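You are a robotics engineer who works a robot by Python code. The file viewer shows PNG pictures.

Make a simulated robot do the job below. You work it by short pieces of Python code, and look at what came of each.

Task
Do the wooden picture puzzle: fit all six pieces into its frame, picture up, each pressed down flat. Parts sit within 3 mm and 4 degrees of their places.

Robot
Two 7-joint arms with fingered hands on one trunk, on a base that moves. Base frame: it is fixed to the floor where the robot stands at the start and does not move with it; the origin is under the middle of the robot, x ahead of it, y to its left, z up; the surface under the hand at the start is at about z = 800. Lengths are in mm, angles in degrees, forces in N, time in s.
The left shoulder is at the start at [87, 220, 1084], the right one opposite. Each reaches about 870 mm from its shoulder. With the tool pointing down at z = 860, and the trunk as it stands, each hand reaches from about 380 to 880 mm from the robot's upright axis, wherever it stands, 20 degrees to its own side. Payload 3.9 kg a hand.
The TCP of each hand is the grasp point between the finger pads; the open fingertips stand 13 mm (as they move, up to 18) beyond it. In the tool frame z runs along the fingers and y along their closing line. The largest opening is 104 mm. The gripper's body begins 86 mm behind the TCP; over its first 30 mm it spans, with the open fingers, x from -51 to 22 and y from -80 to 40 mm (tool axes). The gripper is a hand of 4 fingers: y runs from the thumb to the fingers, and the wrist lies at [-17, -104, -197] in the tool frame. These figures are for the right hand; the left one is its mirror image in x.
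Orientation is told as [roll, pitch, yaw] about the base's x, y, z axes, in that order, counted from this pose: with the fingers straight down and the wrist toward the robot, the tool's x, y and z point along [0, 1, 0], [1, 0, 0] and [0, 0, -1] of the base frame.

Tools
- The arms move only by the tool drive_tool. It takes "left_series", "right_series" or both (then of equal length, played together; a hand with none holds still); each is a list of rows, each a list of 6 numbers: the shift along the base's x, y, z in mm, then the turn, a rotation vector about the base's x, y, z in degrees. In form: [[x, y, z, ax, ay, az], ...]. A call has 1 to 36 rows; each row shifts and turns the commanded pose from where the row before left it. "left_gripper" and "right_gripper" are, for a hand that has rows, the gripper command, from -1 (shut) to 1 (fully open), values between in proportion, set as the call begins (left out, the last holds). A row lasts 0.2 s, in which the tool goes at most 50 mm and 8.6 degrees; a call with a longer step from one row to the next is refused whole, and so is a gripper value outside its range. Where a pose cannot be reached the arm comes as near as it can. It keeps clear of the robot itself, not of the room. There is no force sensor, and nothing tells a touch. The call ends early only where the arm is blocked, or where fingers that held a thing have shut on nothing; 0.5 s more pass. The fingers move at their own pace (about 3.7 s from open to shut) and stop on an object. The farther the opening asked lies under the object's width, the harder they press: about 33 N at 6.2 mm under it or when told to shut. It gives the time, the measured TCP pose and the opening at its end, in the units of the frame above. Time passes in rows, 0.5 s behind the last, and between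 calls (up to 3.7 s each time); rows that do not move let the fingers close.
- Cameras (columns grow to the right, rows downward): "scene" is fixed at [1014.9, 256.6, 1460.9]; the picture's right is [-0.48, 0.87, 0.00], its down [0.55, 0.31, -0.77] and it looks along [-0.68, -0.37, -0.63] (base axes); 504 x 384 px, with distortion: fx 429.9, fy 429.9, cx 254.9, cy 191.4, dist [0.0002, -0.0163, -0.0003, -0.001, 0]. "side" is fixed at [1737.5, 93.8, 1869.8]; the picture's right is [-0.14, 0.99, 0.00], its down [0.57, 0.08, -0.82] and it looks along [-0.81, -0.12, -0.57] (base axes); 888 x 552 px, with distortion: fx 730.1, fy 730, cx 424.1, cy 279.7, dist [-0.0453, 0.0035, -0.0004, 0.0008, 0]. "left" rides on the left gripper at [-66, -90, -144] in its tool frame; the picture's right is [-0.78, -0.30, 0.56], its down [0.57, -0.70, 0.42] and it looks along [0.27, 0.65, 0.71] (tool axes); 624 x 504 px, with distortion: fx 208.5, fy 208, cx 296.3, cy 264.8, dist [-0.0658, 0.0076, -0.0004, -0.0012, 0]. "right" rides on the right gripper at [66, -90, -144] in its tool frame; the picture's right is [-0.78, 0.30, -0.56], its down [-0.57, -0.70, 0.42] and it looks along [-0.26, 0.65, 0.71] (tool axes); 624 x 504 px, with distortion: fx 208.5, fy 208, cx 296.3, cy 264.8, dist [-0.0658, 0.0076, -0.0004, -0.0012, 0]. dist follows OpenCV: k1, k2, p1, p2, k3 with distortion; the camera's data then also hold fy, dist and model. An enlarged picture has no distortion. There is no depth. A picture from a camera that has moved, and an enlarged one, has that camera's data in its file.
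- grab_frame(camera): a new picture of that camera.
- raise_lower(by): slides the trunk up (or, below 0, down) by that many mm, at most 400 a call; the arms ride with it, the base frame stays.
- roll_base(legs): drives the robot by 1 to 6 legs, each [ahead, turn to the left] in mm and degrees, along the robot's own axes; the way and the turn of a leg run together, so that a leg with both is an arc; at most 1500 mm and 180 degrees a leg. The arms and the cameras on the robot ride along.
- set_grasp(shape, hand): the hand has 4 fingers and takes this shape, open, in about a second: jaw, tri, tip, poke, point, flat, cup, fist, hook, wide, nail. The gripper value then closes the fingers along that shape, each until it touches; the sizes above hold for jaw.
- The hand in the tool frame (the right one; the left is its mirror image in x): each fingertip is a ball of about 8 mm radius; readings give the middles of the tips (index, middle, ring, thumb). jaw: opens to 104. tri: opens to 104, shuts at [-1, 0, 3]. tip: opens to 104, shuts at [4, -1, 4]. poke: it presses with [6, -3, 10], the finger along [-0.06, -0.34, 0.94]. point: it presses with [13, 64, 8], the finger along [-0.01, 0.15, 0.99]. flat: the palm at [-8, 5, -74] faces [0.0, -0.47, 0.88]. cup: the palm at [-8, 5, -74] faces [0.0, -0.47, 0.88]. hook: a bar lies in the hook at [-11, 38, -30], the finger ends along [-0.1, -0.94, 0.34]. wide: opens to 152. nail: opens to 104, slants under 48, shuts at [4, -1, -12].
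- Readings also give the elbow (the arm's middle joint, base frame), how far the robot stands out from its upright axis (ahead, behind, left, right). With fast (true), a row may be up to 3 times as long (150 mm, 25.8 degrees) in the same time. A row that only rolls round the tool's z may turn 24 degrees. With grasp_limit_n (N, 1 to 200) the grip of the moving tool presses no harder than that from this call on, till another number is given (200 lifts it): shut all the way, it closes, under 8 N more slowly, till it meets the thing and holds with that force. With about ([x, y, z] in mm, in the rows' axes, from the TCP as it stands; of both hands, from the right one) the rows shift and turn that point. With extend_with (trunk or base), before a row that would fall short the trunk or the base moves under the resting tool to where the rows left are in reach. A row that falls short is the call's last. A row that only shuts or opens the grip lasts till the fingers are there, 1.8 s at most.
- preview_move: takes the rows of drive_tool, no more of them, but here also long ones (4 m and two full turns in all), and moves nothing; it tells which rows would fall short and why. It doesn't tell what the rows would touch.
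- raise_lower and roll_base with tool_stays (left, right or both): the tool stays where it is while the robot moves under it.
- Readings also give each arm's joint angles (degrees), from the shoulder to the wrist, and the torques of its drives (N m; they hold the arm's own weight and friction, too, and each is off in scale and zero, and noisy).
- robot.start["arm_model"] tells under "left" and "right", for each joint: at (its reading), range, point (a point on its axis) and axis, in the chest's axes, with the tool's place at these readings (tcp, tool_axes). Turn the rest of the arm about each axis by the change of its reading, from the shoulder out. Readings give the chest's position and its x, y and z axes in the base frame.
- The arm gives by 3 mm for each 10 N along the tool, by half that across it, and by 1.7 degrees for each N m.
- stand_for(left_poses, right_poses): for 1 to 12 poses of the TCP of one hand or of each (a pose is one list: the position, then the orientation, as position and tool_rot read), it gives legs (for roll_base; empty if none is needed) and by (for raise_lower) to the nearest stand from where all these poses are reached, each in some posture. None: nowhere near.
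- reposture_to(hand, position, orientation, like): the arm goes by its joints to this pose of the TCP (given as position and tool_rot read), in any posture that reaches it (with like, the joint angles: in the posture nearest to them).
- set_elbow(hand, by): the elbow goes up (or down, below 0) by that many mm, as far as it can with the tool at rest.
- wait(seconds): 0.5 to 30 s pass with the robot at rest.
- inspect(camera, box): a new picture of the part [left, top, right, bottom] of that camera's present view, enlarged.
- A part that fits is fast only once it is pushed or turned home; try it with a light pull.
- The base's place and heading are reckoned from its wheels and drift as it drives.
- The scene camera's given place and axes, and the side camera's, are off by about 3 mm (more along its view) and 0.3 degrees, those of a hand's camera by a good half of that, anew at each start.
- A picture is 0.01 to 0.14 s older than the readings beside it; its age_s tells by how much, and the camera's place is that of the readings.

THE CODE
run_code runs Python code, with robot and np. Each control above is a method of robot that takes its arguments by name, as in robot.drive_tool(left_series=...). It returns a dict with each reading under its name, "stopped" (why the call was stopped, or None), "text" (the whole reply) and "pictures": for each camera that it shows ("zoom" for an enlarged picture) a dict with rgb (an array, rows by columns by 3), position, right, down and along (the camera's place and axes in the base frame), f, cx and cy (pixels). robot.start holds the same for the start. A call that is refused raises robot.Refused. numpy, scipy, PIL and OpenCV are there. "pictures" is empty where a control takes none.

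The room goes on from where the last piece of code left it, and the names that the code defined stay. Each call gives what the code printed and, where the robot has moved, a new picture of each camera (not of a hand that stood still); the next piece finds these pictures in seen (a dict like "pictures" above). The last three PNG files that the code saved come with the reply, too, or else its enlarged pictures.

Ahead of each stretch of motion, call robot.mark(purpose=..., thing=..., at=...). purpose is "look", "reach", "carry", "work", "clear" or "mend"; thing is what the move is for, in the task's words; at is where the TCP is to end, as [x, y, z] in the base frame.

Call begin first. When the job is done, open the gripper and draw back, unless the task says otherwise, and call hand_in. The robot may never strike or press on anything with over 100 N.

Request:
begin()

```text
The code runs in /workdir/runs/start0.
t: 0.0
left_position: [516.7, 131.5, 1045.2]
left_tool_rot: [0.1, -0.1, 0.0]
left_grip_width: 103.8
left_shape: jaw
left_fingertips: [[-11.9, 58.7, 3.6], [11.0, 59.9, 3.9], [34.8, 60.2, -0.4], [0.5, -59.9, 1.2]]
left_joint angles: [54.9, 47.4, -23.8, 129.7, 53.4, -115.2, 62.2]
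left_joint torques: [12.26, 5.03, 6.98, 1.47, -1.22, 0.42, 0.11]
left_elbow: [310.6, 385.2, 1006.6]
right_position: [479.2, -327.3, 1126.2]
right_tool_rot: [0.0, 0.0, 0.0]
right_grip_width: 103.5
right_shape: jaw
right_fingertips: [[12.8, 58.7, 2.5], [-11.6, 60.1, 4.3], [-35.0, 58.1, -0.4], [0.2, -59.8, 0.9]]
right_joint angles: [43.0, 122.2, -13.1, 124.7, 110.6, -68.3, 37.9]
right_joint torques: [7.78, 7.59, 7.27, -5.38, -1.1, 0.6, 0.01]
right_elbow: [59.4, -471.1, 1230.0]
trunk travel left (down, up): [-529.0, 411.0]
robot x, y, heading: [0.6, 0.1, 0.3]
stands out: [594.0, 235.0, 464.0, 550.0]
chest position: [-0.1, 0.4, 1075.7]
chest axes: [[1.0, 0.0, -0.0002], [0.0, 1.0, 0.0001], [0.0002, -0.0001, 1.0]]
at 0 s; pictures: scene, right, left, side
```

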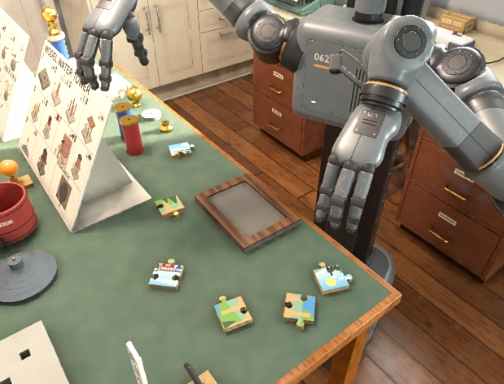

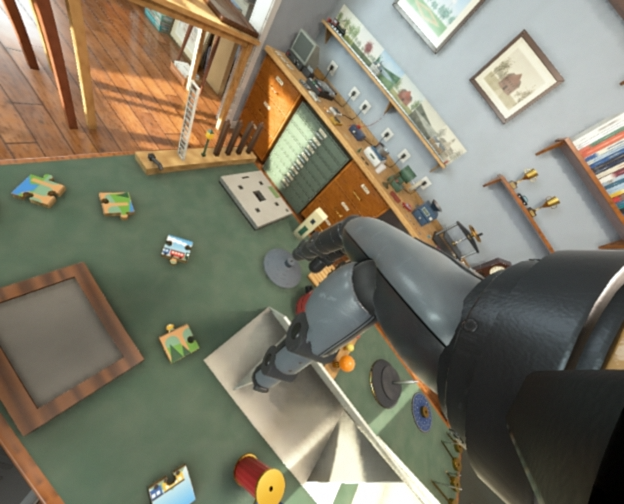

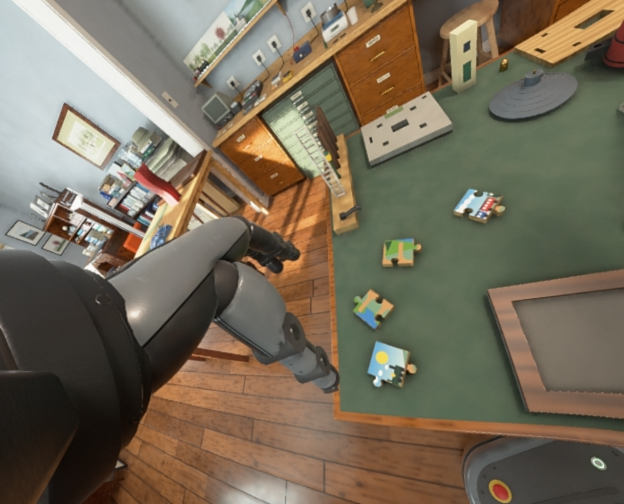

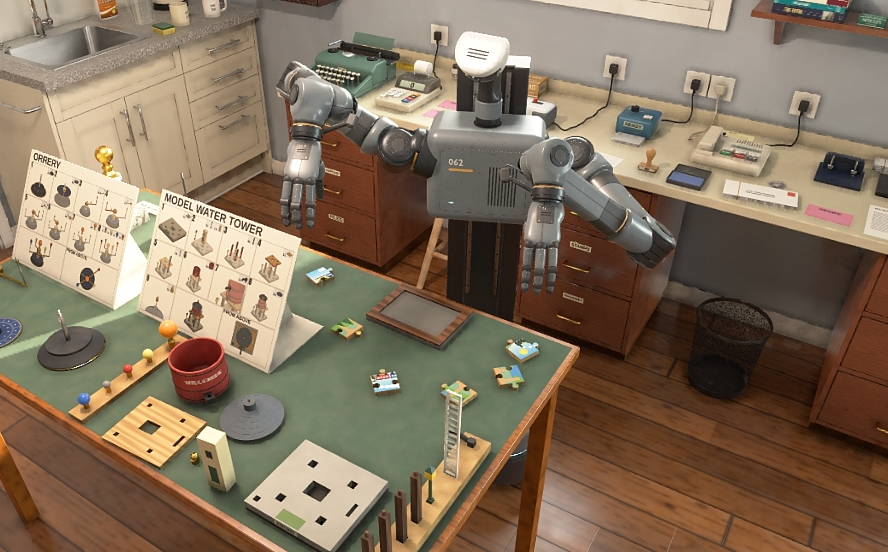

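```python
import numpy as np, cv2
from PIL import Image
S=robot.start
print(S.keys())
for k,p in S['pictures'].items():
    print(k,{a:(b if a!='rgb' else b.shape) for a,b in p.items()})
print(S['arm_model'])
r=robot.inspect(camera='scene',box=[140,120,380,345])
print(r['text']); print({a:(b if a!='rgb' else b.shape) for a,b in r['pictures']['zoom'].items()})
```

```text
dict_keys(['stopped', 'text', 't', 'left_position', 'left_tool_rot', 'left_grip_width', 'left_shape', 'left_fingertips', 'left_joint angles', 'left_joint torques', 'left_elbow', 'right_position', 'right_tool_rot', 'right_grip_width', 'right_shape', 'right_fingertips', 'right_joint angles', 'right_joint torques', 'right_elbow', 'trunk travel left (down, up)', 'robot x, y, heading', 'stands out', 'chest position', 'chest axes', 'pictures', 'arm_model'])
scene {'position': array([1014.9,  256.6, 1460.9]), 'right': array([-0.4849,  0.8746,  0.    ]), 'down': array([ 0.5549,  0.3077, -0.7729]), 'along': array([-0.676 , -0.3748, -0.6345]), 'f': 429.9, 'cx': 254.9, 'cy': 191.4, 'fy': 429.9, 'dist': array([ 0.0002, -0.0163, -0.0003, -0.001 ,  0.    ]), 'model': 'radial', 'age_s': 0.035, 'rgb': (384, 504, 3)}
right {'position': array([ 389.5, -260. , 1271.3]), 'right': array([ 0.2958, -0.7752,  0.5582]), 'down': array([-0.7005, -0.5733, -0.425 ]), 'along': array([ 0.6494, -0.2653, -0.7126]), 'f': 208.5, 'cx': 296.3, 'cy': 264.8, 'fy': 208.0, 'dist': array([-0.0658,  0.0076, -0.0004, -0.0012,  0.    ]), 'model': 'radial', 'age_s': 0.039, 'rgb': (504, 624, 3)}
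left {'position': array([ 427. ,   64.1, 1188.1]), 'right': array([-0.2969, -0.7762, -0.5562]), 'down': array([-0.7018,  0.5724, -0.4242]), 'along': array([ 0.6476,  0.2644, -0.7147]), 'f': 208.5, 'cx': 296.3, 'cy': 264.8, 'fy': 208.0, 'dist': array([-0.0658,  0.0076, -0.0004, -0.0012,  0.    ]), 'model': 'radial', 'age_s': 0.035, 'rgb': (504, 624, 3)}
side {'position': array([1737.5,   93.8, 1869.8]), 'right': array([-0.145 ,  0.9894,  0.    ]), 'down': array([ 0.5671,  0.0831, -0.8195]), 'along': array([-0.8108, -0.1188, -0.5731]), 'f': 730.1, 'cx': 424.1, 'cy': 279.7, 'fy': 730.0, 'dist': array([-0.0453,  0.0035, -0.0004,  0.0008,  0.    ]), 'model': 'radial', 'age_s': 0.095, 'rgb': (552, 888, 3)}
{'left': {'at': [54.88, 47.36, -23.78, 129.66, 53.45, -115.17, 62.17], 'range': [[-66.0, 170.0], [-23.0, 147.0], [-147.0, 147.0], [2.0, 144.0], [-164.0, 164.0], [-115.0, 115.0], [-172.0, 172.0]], 'point': [[69.8, 153.6, 0.1], [86.6, 220.5, 8.4], [148.0, 274.9, -19.9], [311.8, 386.4, -71.1], [350.0, 303.6, -4.3], [412.4, 146.9, 166.1], [445.5, 146.9, 122.2]], 'axis': [[0.0, -0.9554, -0.2955], [0.5752, -0.2417, 0.7815], [-0.7072, -0.6271, 0.3265], [0.1444, -0.5802, -0.8016], [-0.0815, 0.8004, -0.594], [-0.7062, -0.4669, -0.5323], [-0.6019, 0.0, 0.7986]], 'slides': [False, False, False, False, False, False, False], 'tcp': [516.8, 130.0, -30.4], 'tool_axes': [[0.0, 1.0, -0.0001], [1.0, 0.0, 0.0001], [0.0001, -0.0001, -1.0]]}, 'right': {'at': [43.03, 122.21, -13.06, 124.74, 110.56, -68.27, 37.91], 'range': [[-66.0, 170.0], [-23.0, 147.0], [-147.0, 147.0], [2.0, 144.0], [-164.0, 164.0], [-115.0, 115.0], [-172.0, 172.0]], 'point': [[69.8, -153.5, 0.1], [83.9, -221.4, 5.4], [68.5, -296.5, 45.8], [58.4, -469.2, 155.1], [156.8, -426.6, 190.9], [374.3, -342.9, 247.2], [407.4, -342.9, 203.3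]], 'axis': [[0.0, -0.9553, 0.2956], [-0.7309, -0.2017, -0.652], [-0.1769, -0.8667, 0.4664], [-0.4769, 0.49, 0.7297], [0.8083, 0.5706, 0.1451], [0.4908, -0.7891, 0.3694], [0.6014, 0.0, -0.7989]], 'slides': [False, False, False, False, False, False, False], 'tcp': [478.7, -326.1, 50.6], 'tool_axes': [[0.0001, 1.0, 0.0001], [1.0, -0.0001, -0.0005], [-0.0005, 0.0001, -1.0]]}}
1.70 times; it has an f, cx and cy of its own
{'position': array([1014.9,  256.6, 1460.9]), 'right': array([-0.4849,  0.8746,  0.    ]), 'down': array([ 0.5549,  0.3077, -0.7729]), 'along': array([-0.676 , -0.3748, -0.6345]), 'f': 730.3, 'cx': 242.9, 'cy': 121.3, 'age_s': 0.035, 'rgb': (383, 504, 3)}
at 0 s; pictures: 002_zoom.png
```

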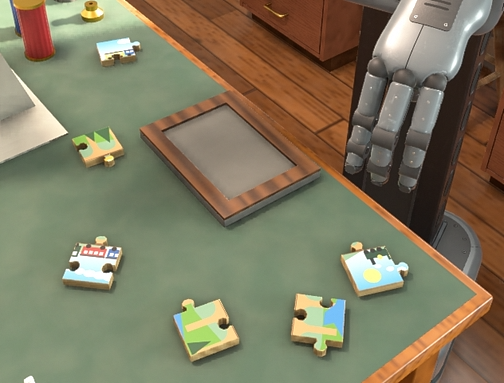

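```python
def proj(p,P):
    P=np.atleast_2d(np.asarray(P,float)); d=P-p['position']
    x=d@p['right']/(d@p['along']); y=d@p['down']/(d@p['along'])
    if p.get('dist') is not None:
        k1,k2,p1,p2,k3=p['dist']; r2=x*x+y*y; c=1+k1*r2+k2*r2**2+k3*r2**3
        x,y=x*c+2*p1*x*y+p2*(r2+2*x*x), y*c+p1*(r2+2*y*y)+2*p2*x*y
    return np.stack([p['f']*x+p['cx'],p.get('fy',p['f'])*y+p['cy']],1)
def ray(p,uv):
    uv=np.atleast_2d(np.asarray(uv,float))
    K=np.array([[p['f'],0,p['cx']],[0,p.get('fy',p['f']),p['cy']],[0,0,1.]])
    D=np.array(p['dist'],float) if p.get('dist') is not None else np.zeros(5)
    n=cv2.undistortPointsIter(uv.reshape(-1,1,2),K,D,None,None,(cv2.TERM_CRITERIA_COUNT,50,0)).reshape(-1,2) if hasattr(cv2,'undistortPointsIter') else cv2.undistortPoints(uv.reshape(-1,1,2),K,D).reshape(-1,2)
    d=n[:,:1]*p['right']+n[:,1:]*p['down']+p['along']
    return d/np.linalg.norm(d,axis=1,keepdims=True)
def onz(p,uv,z):
    d=ray(p,uv); return p['position']+d*((z-p['position'][2])/d[:,2:])
def tri(obs):
    A=np.zeros((3,3));b=np.zeros(3)
    for p,uv in obs:
        d=ray(p,uv)[0];M=np.eye(3)-np.outer(d,d);A+=M;b+=M@p['position']
    X=np.linalg.solve(A,b)
    return X,[float(np.linalg.norm(np.cross(X-p['position'],ray(p,uv)[0]))) for p,uv in obs]
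def ortho(p,c,z,half=50,s=5,halfy=None):
    # picture: up=+x, left=+y
    hy=halfy or half
    n=int(2*half*s); m=int(2*hy*s)
    X,Y=np.meshgrid(c[0]+half-(np.arange(n)+.5)/s,c[1]+hy-(np.arange(m)+.5)/s,indexing='ij')
    P=np.stack([X.ravel(),Y.ravel(),np.full(X.size,z)],1)
    uv=proj(p,P).reshape(n,m,2).astype(np.float32)
    uv[((P-p['position'])@p['along']<=1).reshape(n,m)]=-10
    return cv2.remap(p['rgb'],uv[...,0],uv[...,1],cv2.INTER_CUBIC)
def save(name,im): Image.fromarray(im).save(name)
P0=S['pictures']
def zoom(cam,uv,w,h):
    return robot.inspect(camera=cam,box=[uv[0]-w/2,uv[1]-h/2,uv[0]+w/2,uv[1]+h/2])['pictures']['zoom']
pix={'A':(180,150),'B':(169,206),'C':(167,275),'D':(233,313),'E':(299,309),'F':(331,278)}
Z={}
for k,uv in pix.items():
    Z[k]=zoom('scene',uv,84,64)
    print(k,onz(P0['scene'],uv,808),Z[k]['f'],Z[k]['rgb'].shape)
save('a.png',np.vstack([np.hstack([Z[k]['rgb'] for k in 'ABC']),np.hstack([Z[k]['rgb'] for k in 'DEF'])]))
```

```text
A [[ 263.06577982 -392.33080885  808.        ]] 2569.2 (383, 504, 3)
B [[ 461.23611263 -276.00585907  808.        ]] 2572.5 (383, 504, 3)
C [[ 624.70672083 -154.12082702  808.        ]] 2569.2 (383, 504, 3)
D [[636.60320438   2.35614061 808.        ]] 2569.2 (383, 504, 3)
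E [[571.99719817 101.68385264 808.        ]] 2565.9 (383, 504, 3)
F [[477.85195767 126.22728602 808.        ]] 2565.9 (383, 504, 3)
at 0 s; pictures: a.png
```

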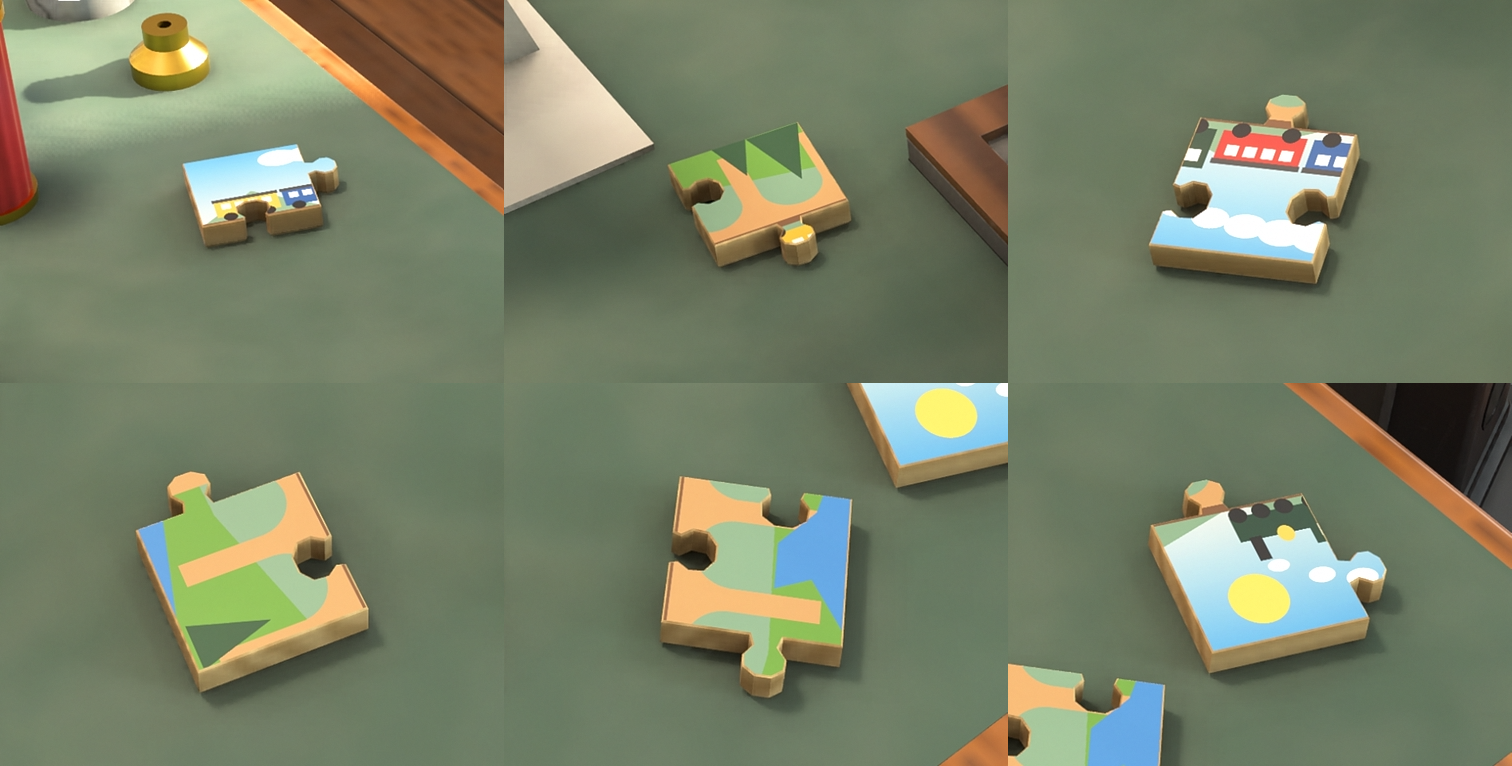

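```python
C0={k:onz(P0['scene'],uv,808)[0] for k,uv in pix.items()}
ZS={};ZH={}
for k in pix:
    uv=proj(P0['side'],C0[k])[0]; ZS[k]=zoom('side',uv,148,92)
    cam='right' if k in 'AB' else 'left'
    uv=proj(P0[cam],C0[k])[0]; uv[1]=min(uv[1],504-43); ZH[k]=zoom(cam,uv,104,84)
    print(k,uv)
rows=[]
for D in (Z,ZS,ZH):
    rows.append(np.hstack([ortho(D[k],C0[k],810,half=50,s=3) for k in pix]))
save('a.png',np.vstack(rows))
save('b.png',np.vstack([np.hstack([ZH[k]['rgb'][:500,:620] for k in 'ABC']),np.hstack([ZH[k]['rgb'][:500,:620] for k in 'DEF'])]))
```

```text
A [168.13731609 461.        ]
B [176.83904773 347.20898095]
C [480.83071468 206.10380734]
D [399.4762029  253.69935819]
E [372.54368541 309.07017483]
F [389.44031869 365.97474002]
at 0 s; pictures: a.png, b.png
```

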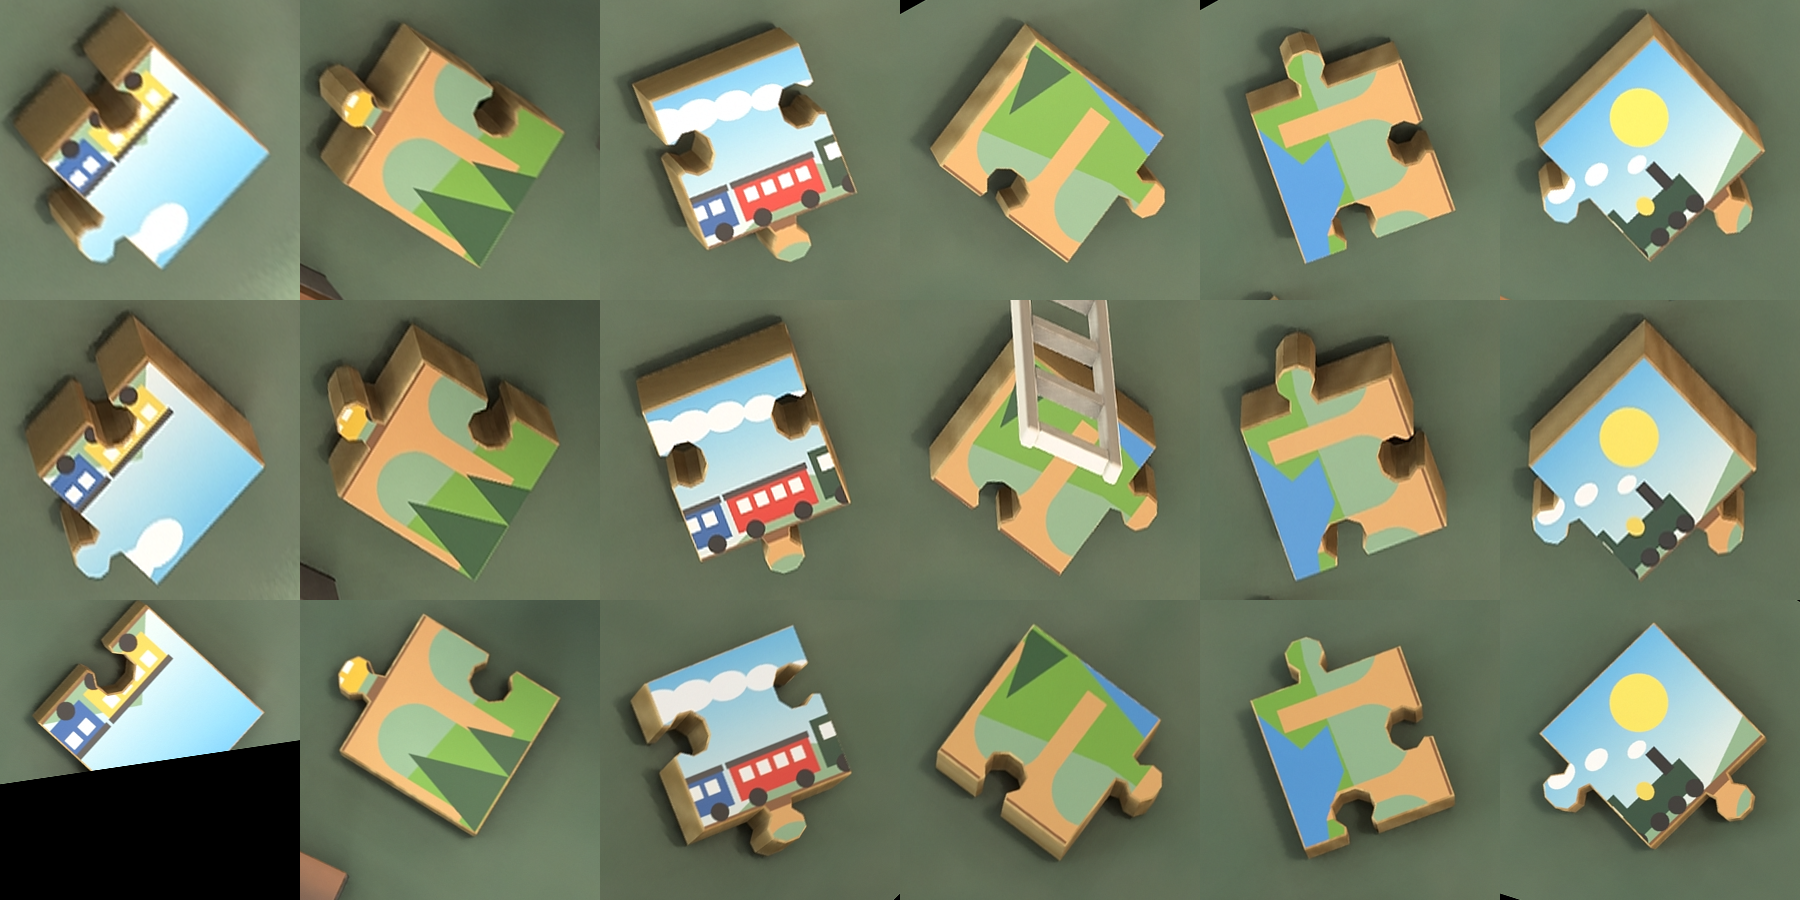

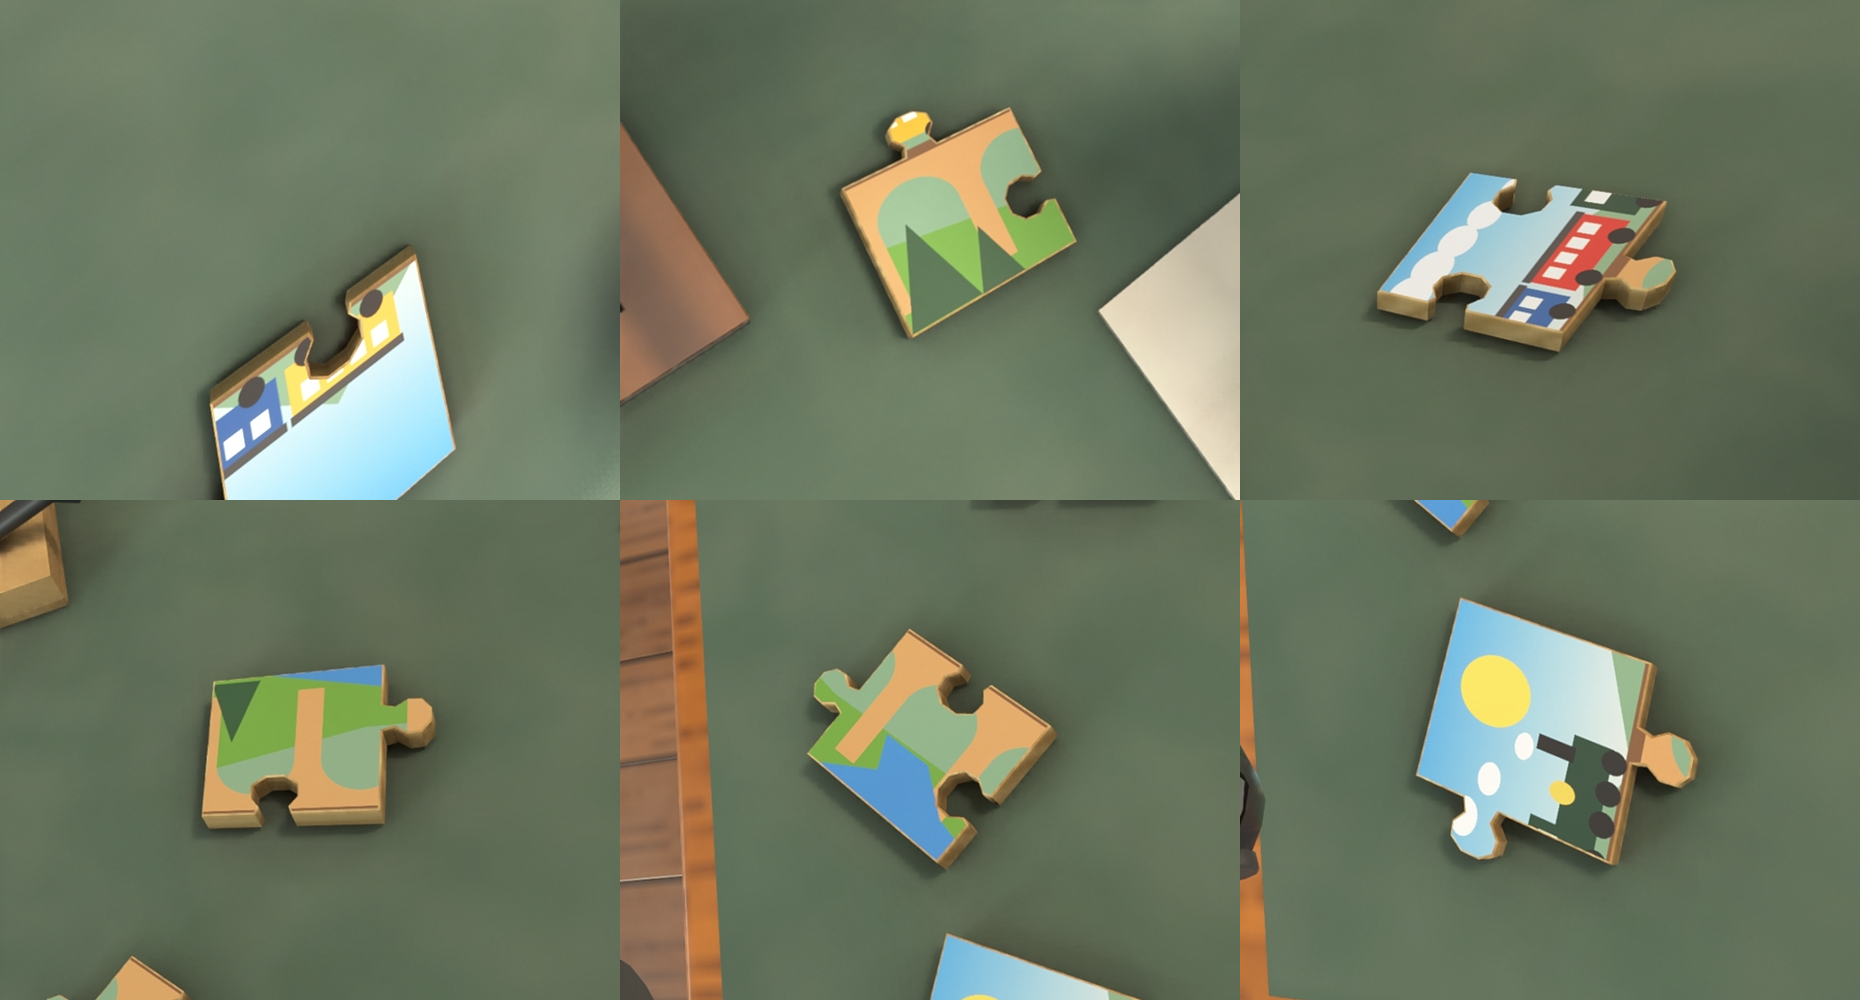

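```python
cf=onz(P0['scene'],(247,210),810)[0]; print(cf)
ZF={}
ZF['scene']=zoom('scene',(247,211),116,88)
ZF['side']=zoom('side',proj(P0['side'],cf)[0],148,92)
ZF['left']=robot.inspect(camera='left',box=[424,260,624,425])['pictures']['zoom']
ZF['right']=robot.inspect(camera='right',box=[0,255,220,435])['pictures']['zoom']
o=[ortho(ZF[k],cf,812,half=130,s=3) for k in ZF]
save('a.png',np.vstack([np.hstack(o[:2]),np.hstack(o[2:])]))
save('b.png',cv2.resize(ZF['scene']['rgb'],None,fx=2,fy=2,interpolation=cv2.INTER_CUBIC))
save('c.png',ortho(P0['scene'],(500,-150),800,half=450,s=1.2))
```

```text
[ 388.22402239 -111.32475147  810.        ]
at 0 s; pictures: a.png, b.png, c.png
```

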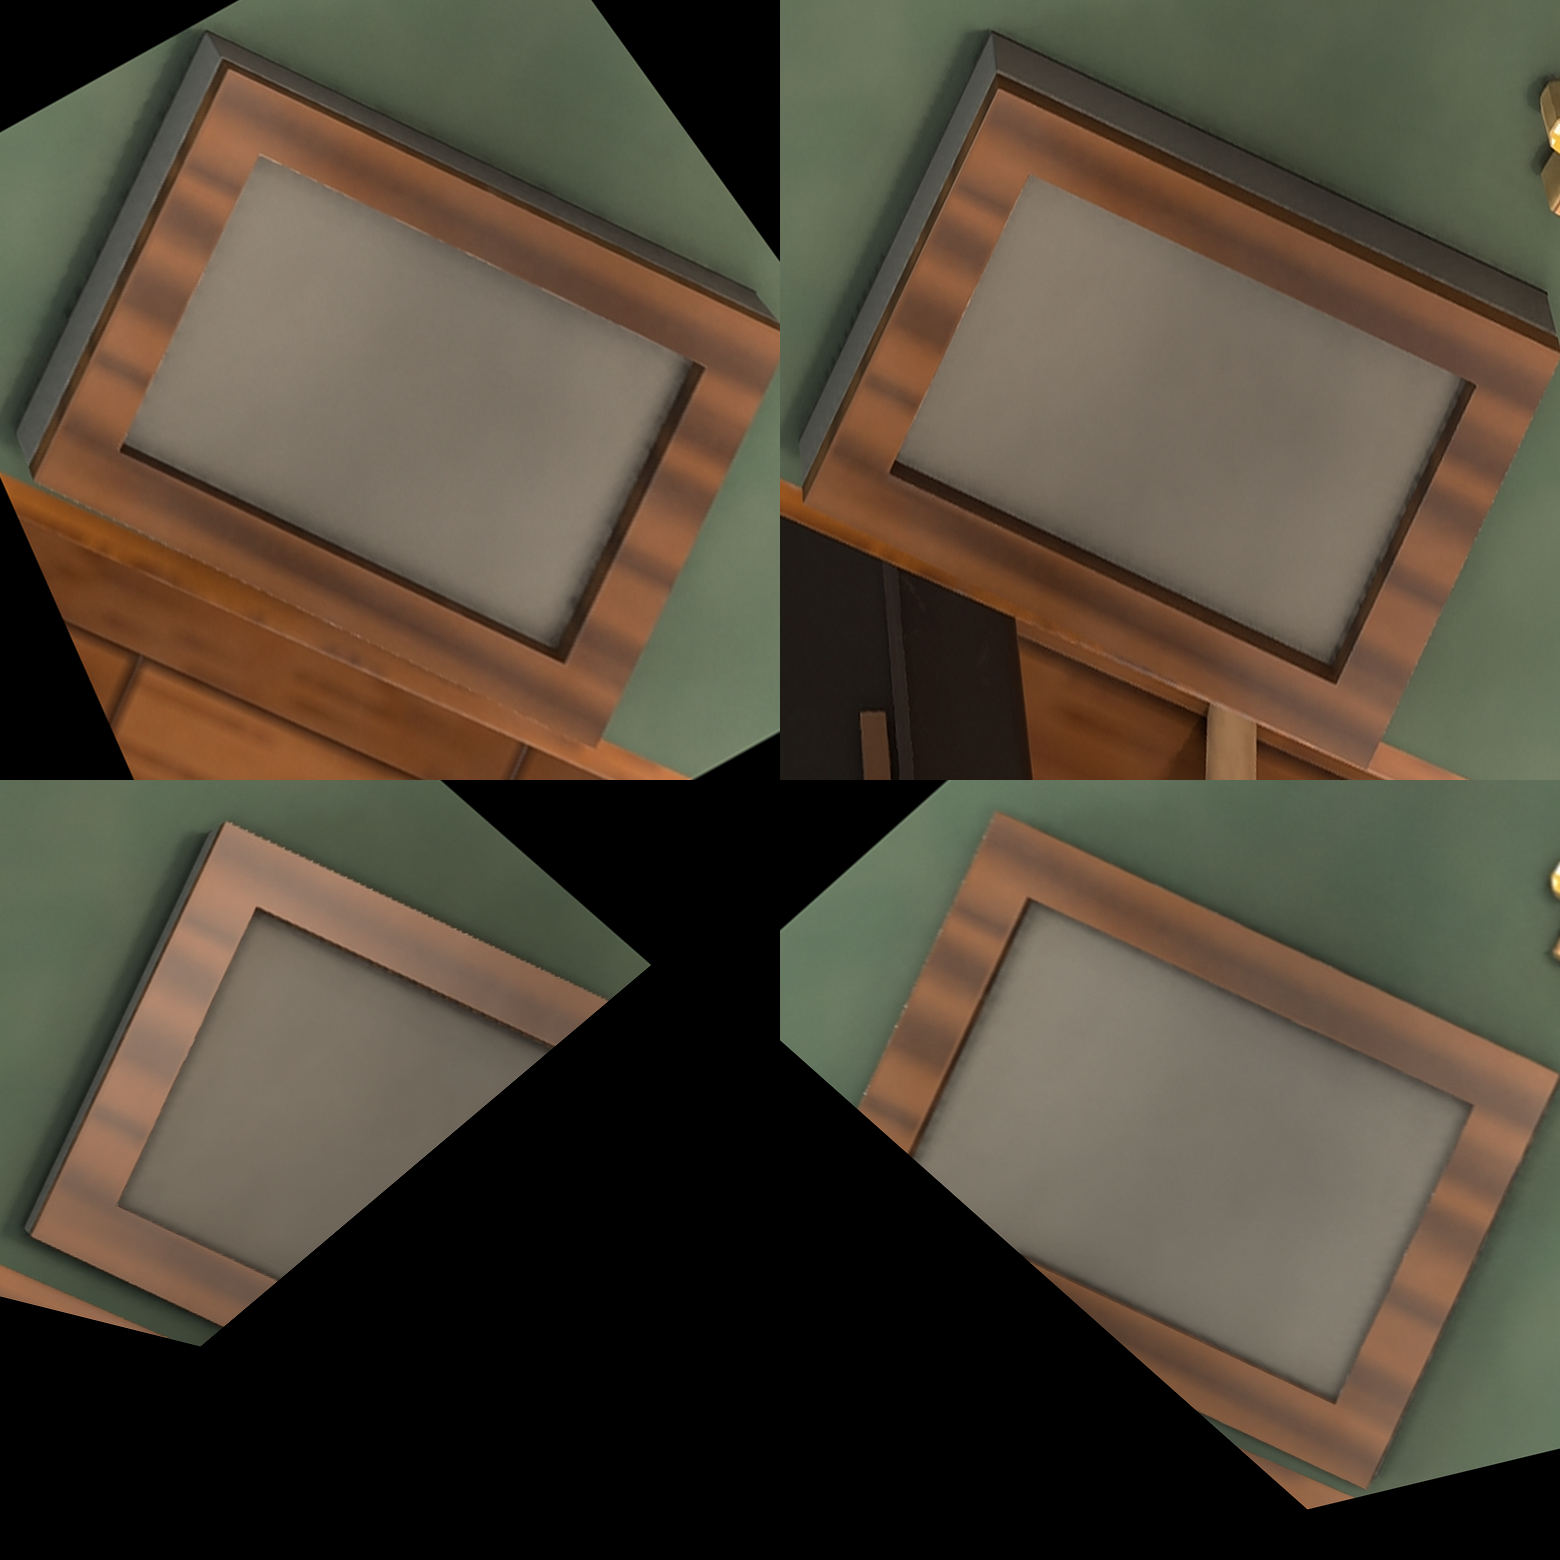

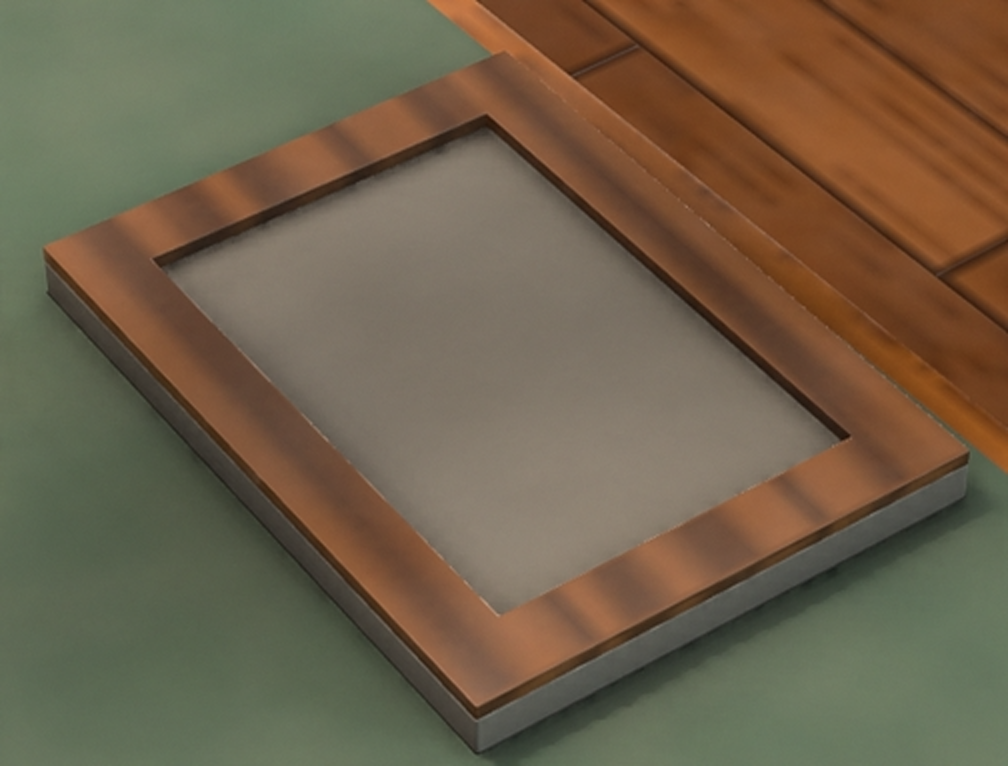

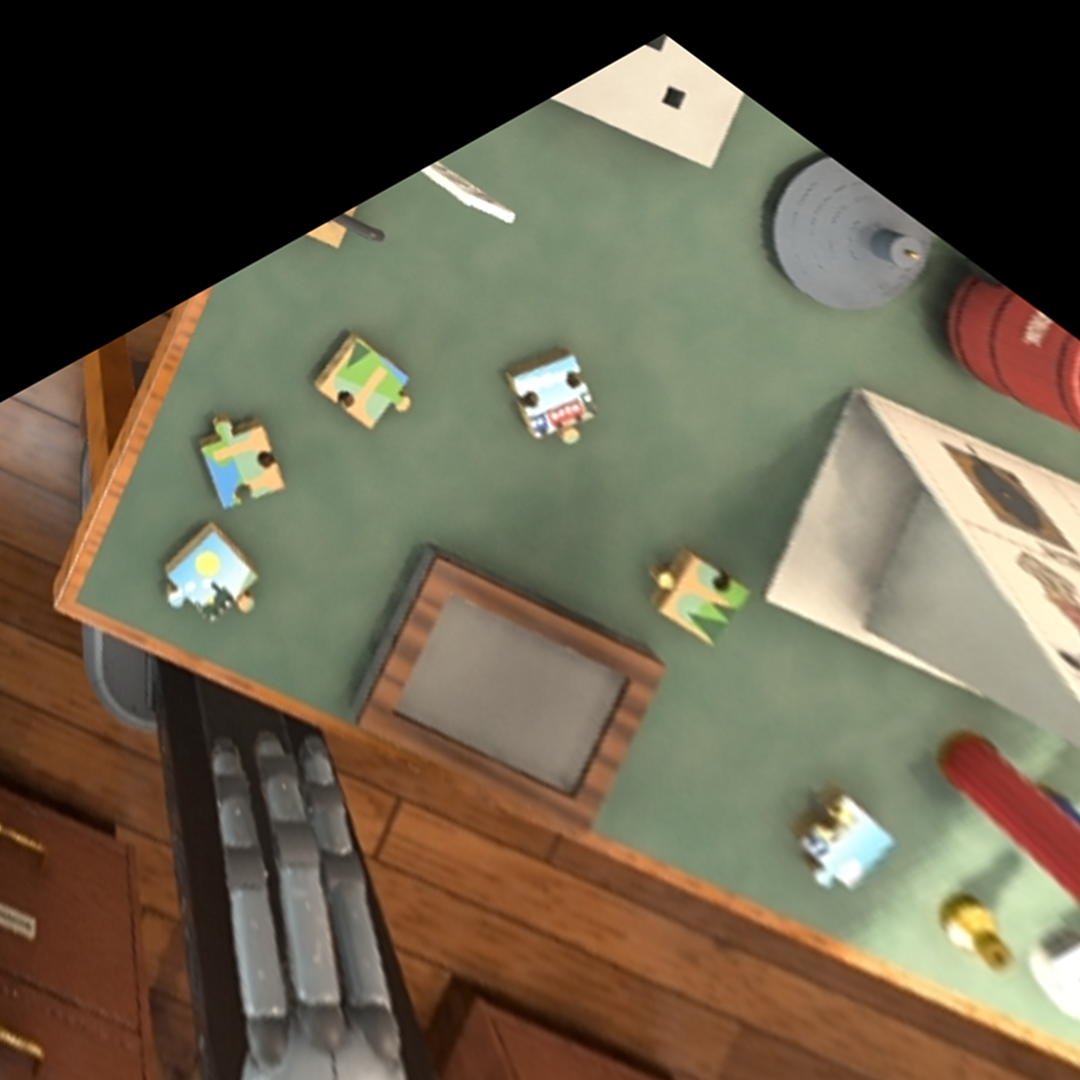

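```python
from scipy.optimize import least_squares
from scipy.spatial.transform import Rotation as Rot
def o2w(c,px,half,s,z): return np.array([c[0]+half-(px[1]+.5)/s,c[1]+half-(px[0]+.5)/s,z])
raw={'scene':{'A':[(153,45),(268,152),(161,268),(45,160)],'B':[(431,51),(564,132),(480,267),(347,184)],'C':[(798,43),(857,192),(708,249),(649,100)],'D':[(1035,41),(1163,135),(1068,262),(941,166)],'E':[(1399,59),(1455,210),(1306,263),(1252,113)],'F':[(1654,38),(1765,150),(1650,260),(1540,148)]},
'side':{'A':[(149,361),(264,466),(157,584),(40,476)],'B':[(425,363),(559,443),(475,579),(341,496)],'C':[(790,354),(850,503),(701,561),(642,412)],'D':[None,None,(1060,574),(931,478)],'E':[(1390,375),(1446,526),(1296,580),(1242,430)],'F':[(1644,357),(1756,469),(1639,579),(1529,467)]},
'hand':{'A':[(149,607),(264,712),None,(41,722)],'B':[(424,614),(559,697),(474,833),(340,750)],'C':[(793,626),(852,772),(703,830),(645,683)],'D':[(1033,625),(1161,720),(1065,845),(938,750)],'E':[(1399,646),(1454,795),(1305,850),(1251,701)],'F':[(1654,623),(1764,735),(1650,845),(1540,733)]}}
obs=[]
for ri,(rn,D) in enumerate((('scene',Z),('side',ZS),('hand',ZH))):
    for ki,k in enumerate('ABCDEF'):
        cam=rn if rn!='hand' else ('right' if k in 'AB' else 'left')
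        for j,px in enumerate(raw[rn][k]):
            if px is None: continue
            W=o2w(C0[k],(px[0]-300*ki,px[1]-300*ri),50,3,810)
            obs.append((cam,D[k],k+str(j),proj(D[k],W)[0]))
rawf={'scene':[(259,155),(705,368),(565,663),(120,451)],'side':[(1030-780,175),(1476-780,385),(1337-780,684),(889-780,472)],'left':[(257,907-780),None,None,(117,1205-780)],'right':[(1028-780,897-780),(1474-780,1105-780),(1337-780,1404-780),None]}
for cam in rawf:
    for j,px in enumerate(rawf[cam]):
        if px: obs.append((cam,ZF[cam],'R'+str(j),proj(ZF[cam],o2w(cf,px,130,3,812))[0]))
def corr(p,c):
    # c: shift (cam axes, mm), rotation (cam axes, deg)
    q=dict(p);M=np.stack([p['right'],p['down'],p['along']],1)
    U,_,Vt=np.linalg.svd(M);M=U@Vt
    q['position']=p['position']+M@c[:3]
    M2=M@Rot.from_rotvec(np.radians(c[3:6])).as_matrix()
    q['right'],q['down'],q['along']=M2.T
    return q
cams=['scene','side','left','right'];names=sorted({o[2] for o in obs})
X0={n:tri([(o[1],o[3]) for o in obs if o[2]==n])[0] for n in names}
sig={'scene':[3,3,5,.3,.3,.3],'side':[3,3,5,.3,.3,.3],'left':[1.7,1.7,2.5,.2,.2,.2],'right':[1.7,1.7,2.5,.2,.2,.2]}
def res(x):
    r=[];cc={c:x[6*i:6*i+6] for i,c in enumerate(cams)}
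    for cam,p,n,uv in obs:
        i=names.index(n);X=np.r_[x[26+2*i:28+2*i],x[25] if n[0]=='R' else x[24]]
        r+=list((proj(corr(p,cc[cam]),X)[0]-uv)/1.0)
    for c in cams:r+=list(cc[c]/sig[c])
    return np.array(r)
x0=np.r_[np.zeros(24),812,816,np.concatenate([X0[n][:2] for n in names])]
sol=least_squares(res,x0);x=sol.x
np.set_printoptions(precision=2,suppress=True,linewidth=150)
print(np.sqrt(np.mean(sol.fun**2)),x[:24].reshape(4,6),x[24:26], np.sqrt(np.diag(np.linalg.inv(sol.jac.T@sol.jac)))[24:28])
CC={c:x[6*i:6*i+6].copy() for i,c in enumerate(cams)}
PT={n:x[26+2*i:28+2*i] for i,n in enumerate(names)}
for k in 'ABCDEFR':
    q=np.array([PT[k+str(j)] for j in range(4)]);e=np.roll(q,-1,0)-q
    print(k,q.mean(0),np.linalg.norm(e,axis=1),np.degrees(np.arctan2(e[:,1],e[:,0])))
```

```text
0.4277727090660102 [[-1.64  0.63 -3.45 -0.17 -0.08 -0.26]
 [ 0.89  1.62  2.8  -0.18 -0.13 -0.04]
 [-0.93 -0.8  -0.82  0.02 -0.09 -0.01]
 [-0.55  1.23 -0.65 -0.16 -0.07  0.1 ]] [811.39 816.26] [1.87 1.91 1.94 1.84]
A [ 271.29 -392.26] [51.71 52.47 52.44 52.37] [-132.52  137.54   47.37  -43.26]
B [ 466.91 -275.72] [52.16 53.01 52.21 52.59] [-121.36  148.14   58.18  -31.91]
C [ 632.91 -153.23] [52.81 53.05 52.82 52.85] [-158.15  111.25   21.63  -68.76]
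D [642.26   2.98] [52.98 52.58 52.92 52.13] [-126.21  142.9    53.31  -37.04]
E [573.47 101.33] [53.23 52.8  52.92 52.34] [-159.54  110.12   19.97  -69.54]
F [483.7  125.87] [52.39 52.96 52.23 52.74] [-135.17  133.88   44.59  -45.95]
R [ 392.26 -116.3 ] [162.64 108.4  163.1  108.6 ] [-115.14  155.11   64.93  -25.13]
at 0 s; pictures: none, as the robot has not moved
```

```python
def Rz(a):
    a=np.radians(a);return np.array([[np.cos(a),-np.sin(a),0],[np.sin(a),np.cos(a),0],[0,0,1]])
# piece frame: u = picture right, v = picture up, w = up ; 'up' angle th -> R = Rz(th-90)
def orthoT(p,R,t,hu=45,hv=45,s=8,w=0,c=(0,0)):
    n=int(2*hv*s);m=int(2*hu*s)
    V,U=np.meshgrid(c[1]+hv-(np.arange(n)+.5)/s,c[0]-hu+(np.arange(m)+.5)/s,indexing='ij')
    P=np.stack([U.ravel(),V.ravel(),np.full(U.size,w)],1)@R.T+t
    uv=proj(p,P).reshape(n,m,2).astype(np.float32)
    return cv2.remap(p['rgb'],uv[...,0],uv[...,1],cv2.INTER_CUBIC)
TH={'A':-132.7,'B':58.25,'C':21.5,'D':143.2,'E':-69.75,'F':44.3}
PC={k:np.r_[np.mean([PT[k+str(j)] for j in range(4)],0),811.39] for k in 'ABCDEF'}
def grid(im,hu,hv,s,step=10):
    im=im.copy()
    for u in range(-(int(hu)//step)*step,int(hu)+1,step):
        for v in range(-(int(hv)//step)*step,int(hv)+1,step):
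            cv2.circle(im,(int((u+hu)*s),int((hv-v)*s)),1,(255,0,255),-1)
    return im
ims={}
for k in 'ABCDEF':
    cam,p=('scene',Z[k]) if k in 'ACD' else (('right' if k=='B' else 'left'),ZH[k])
    ims[k]=grid(orthoT(corr(p,CC[cam]),Rz(TH[k]-90),PC[k],45,45,7),45,45,7)
save('a.png',np.vstack([np.hstack([ims[k] for k in 'ACF']),np.hstack([ims[k] for k in 'BED'])]))
zz=zoom('scene',(338,200),84,64); z2=zoom('scene',(110,55),110,84); z3=zoom('left',(300,320),220,178)
save('b.png',np.hstack([zz['rgb'][:380],z2['rgb'][:380]]))
save('c.png',z3['rgb'])
```

```text
at 0 s; pictures: a.png, b.png, c.png
```

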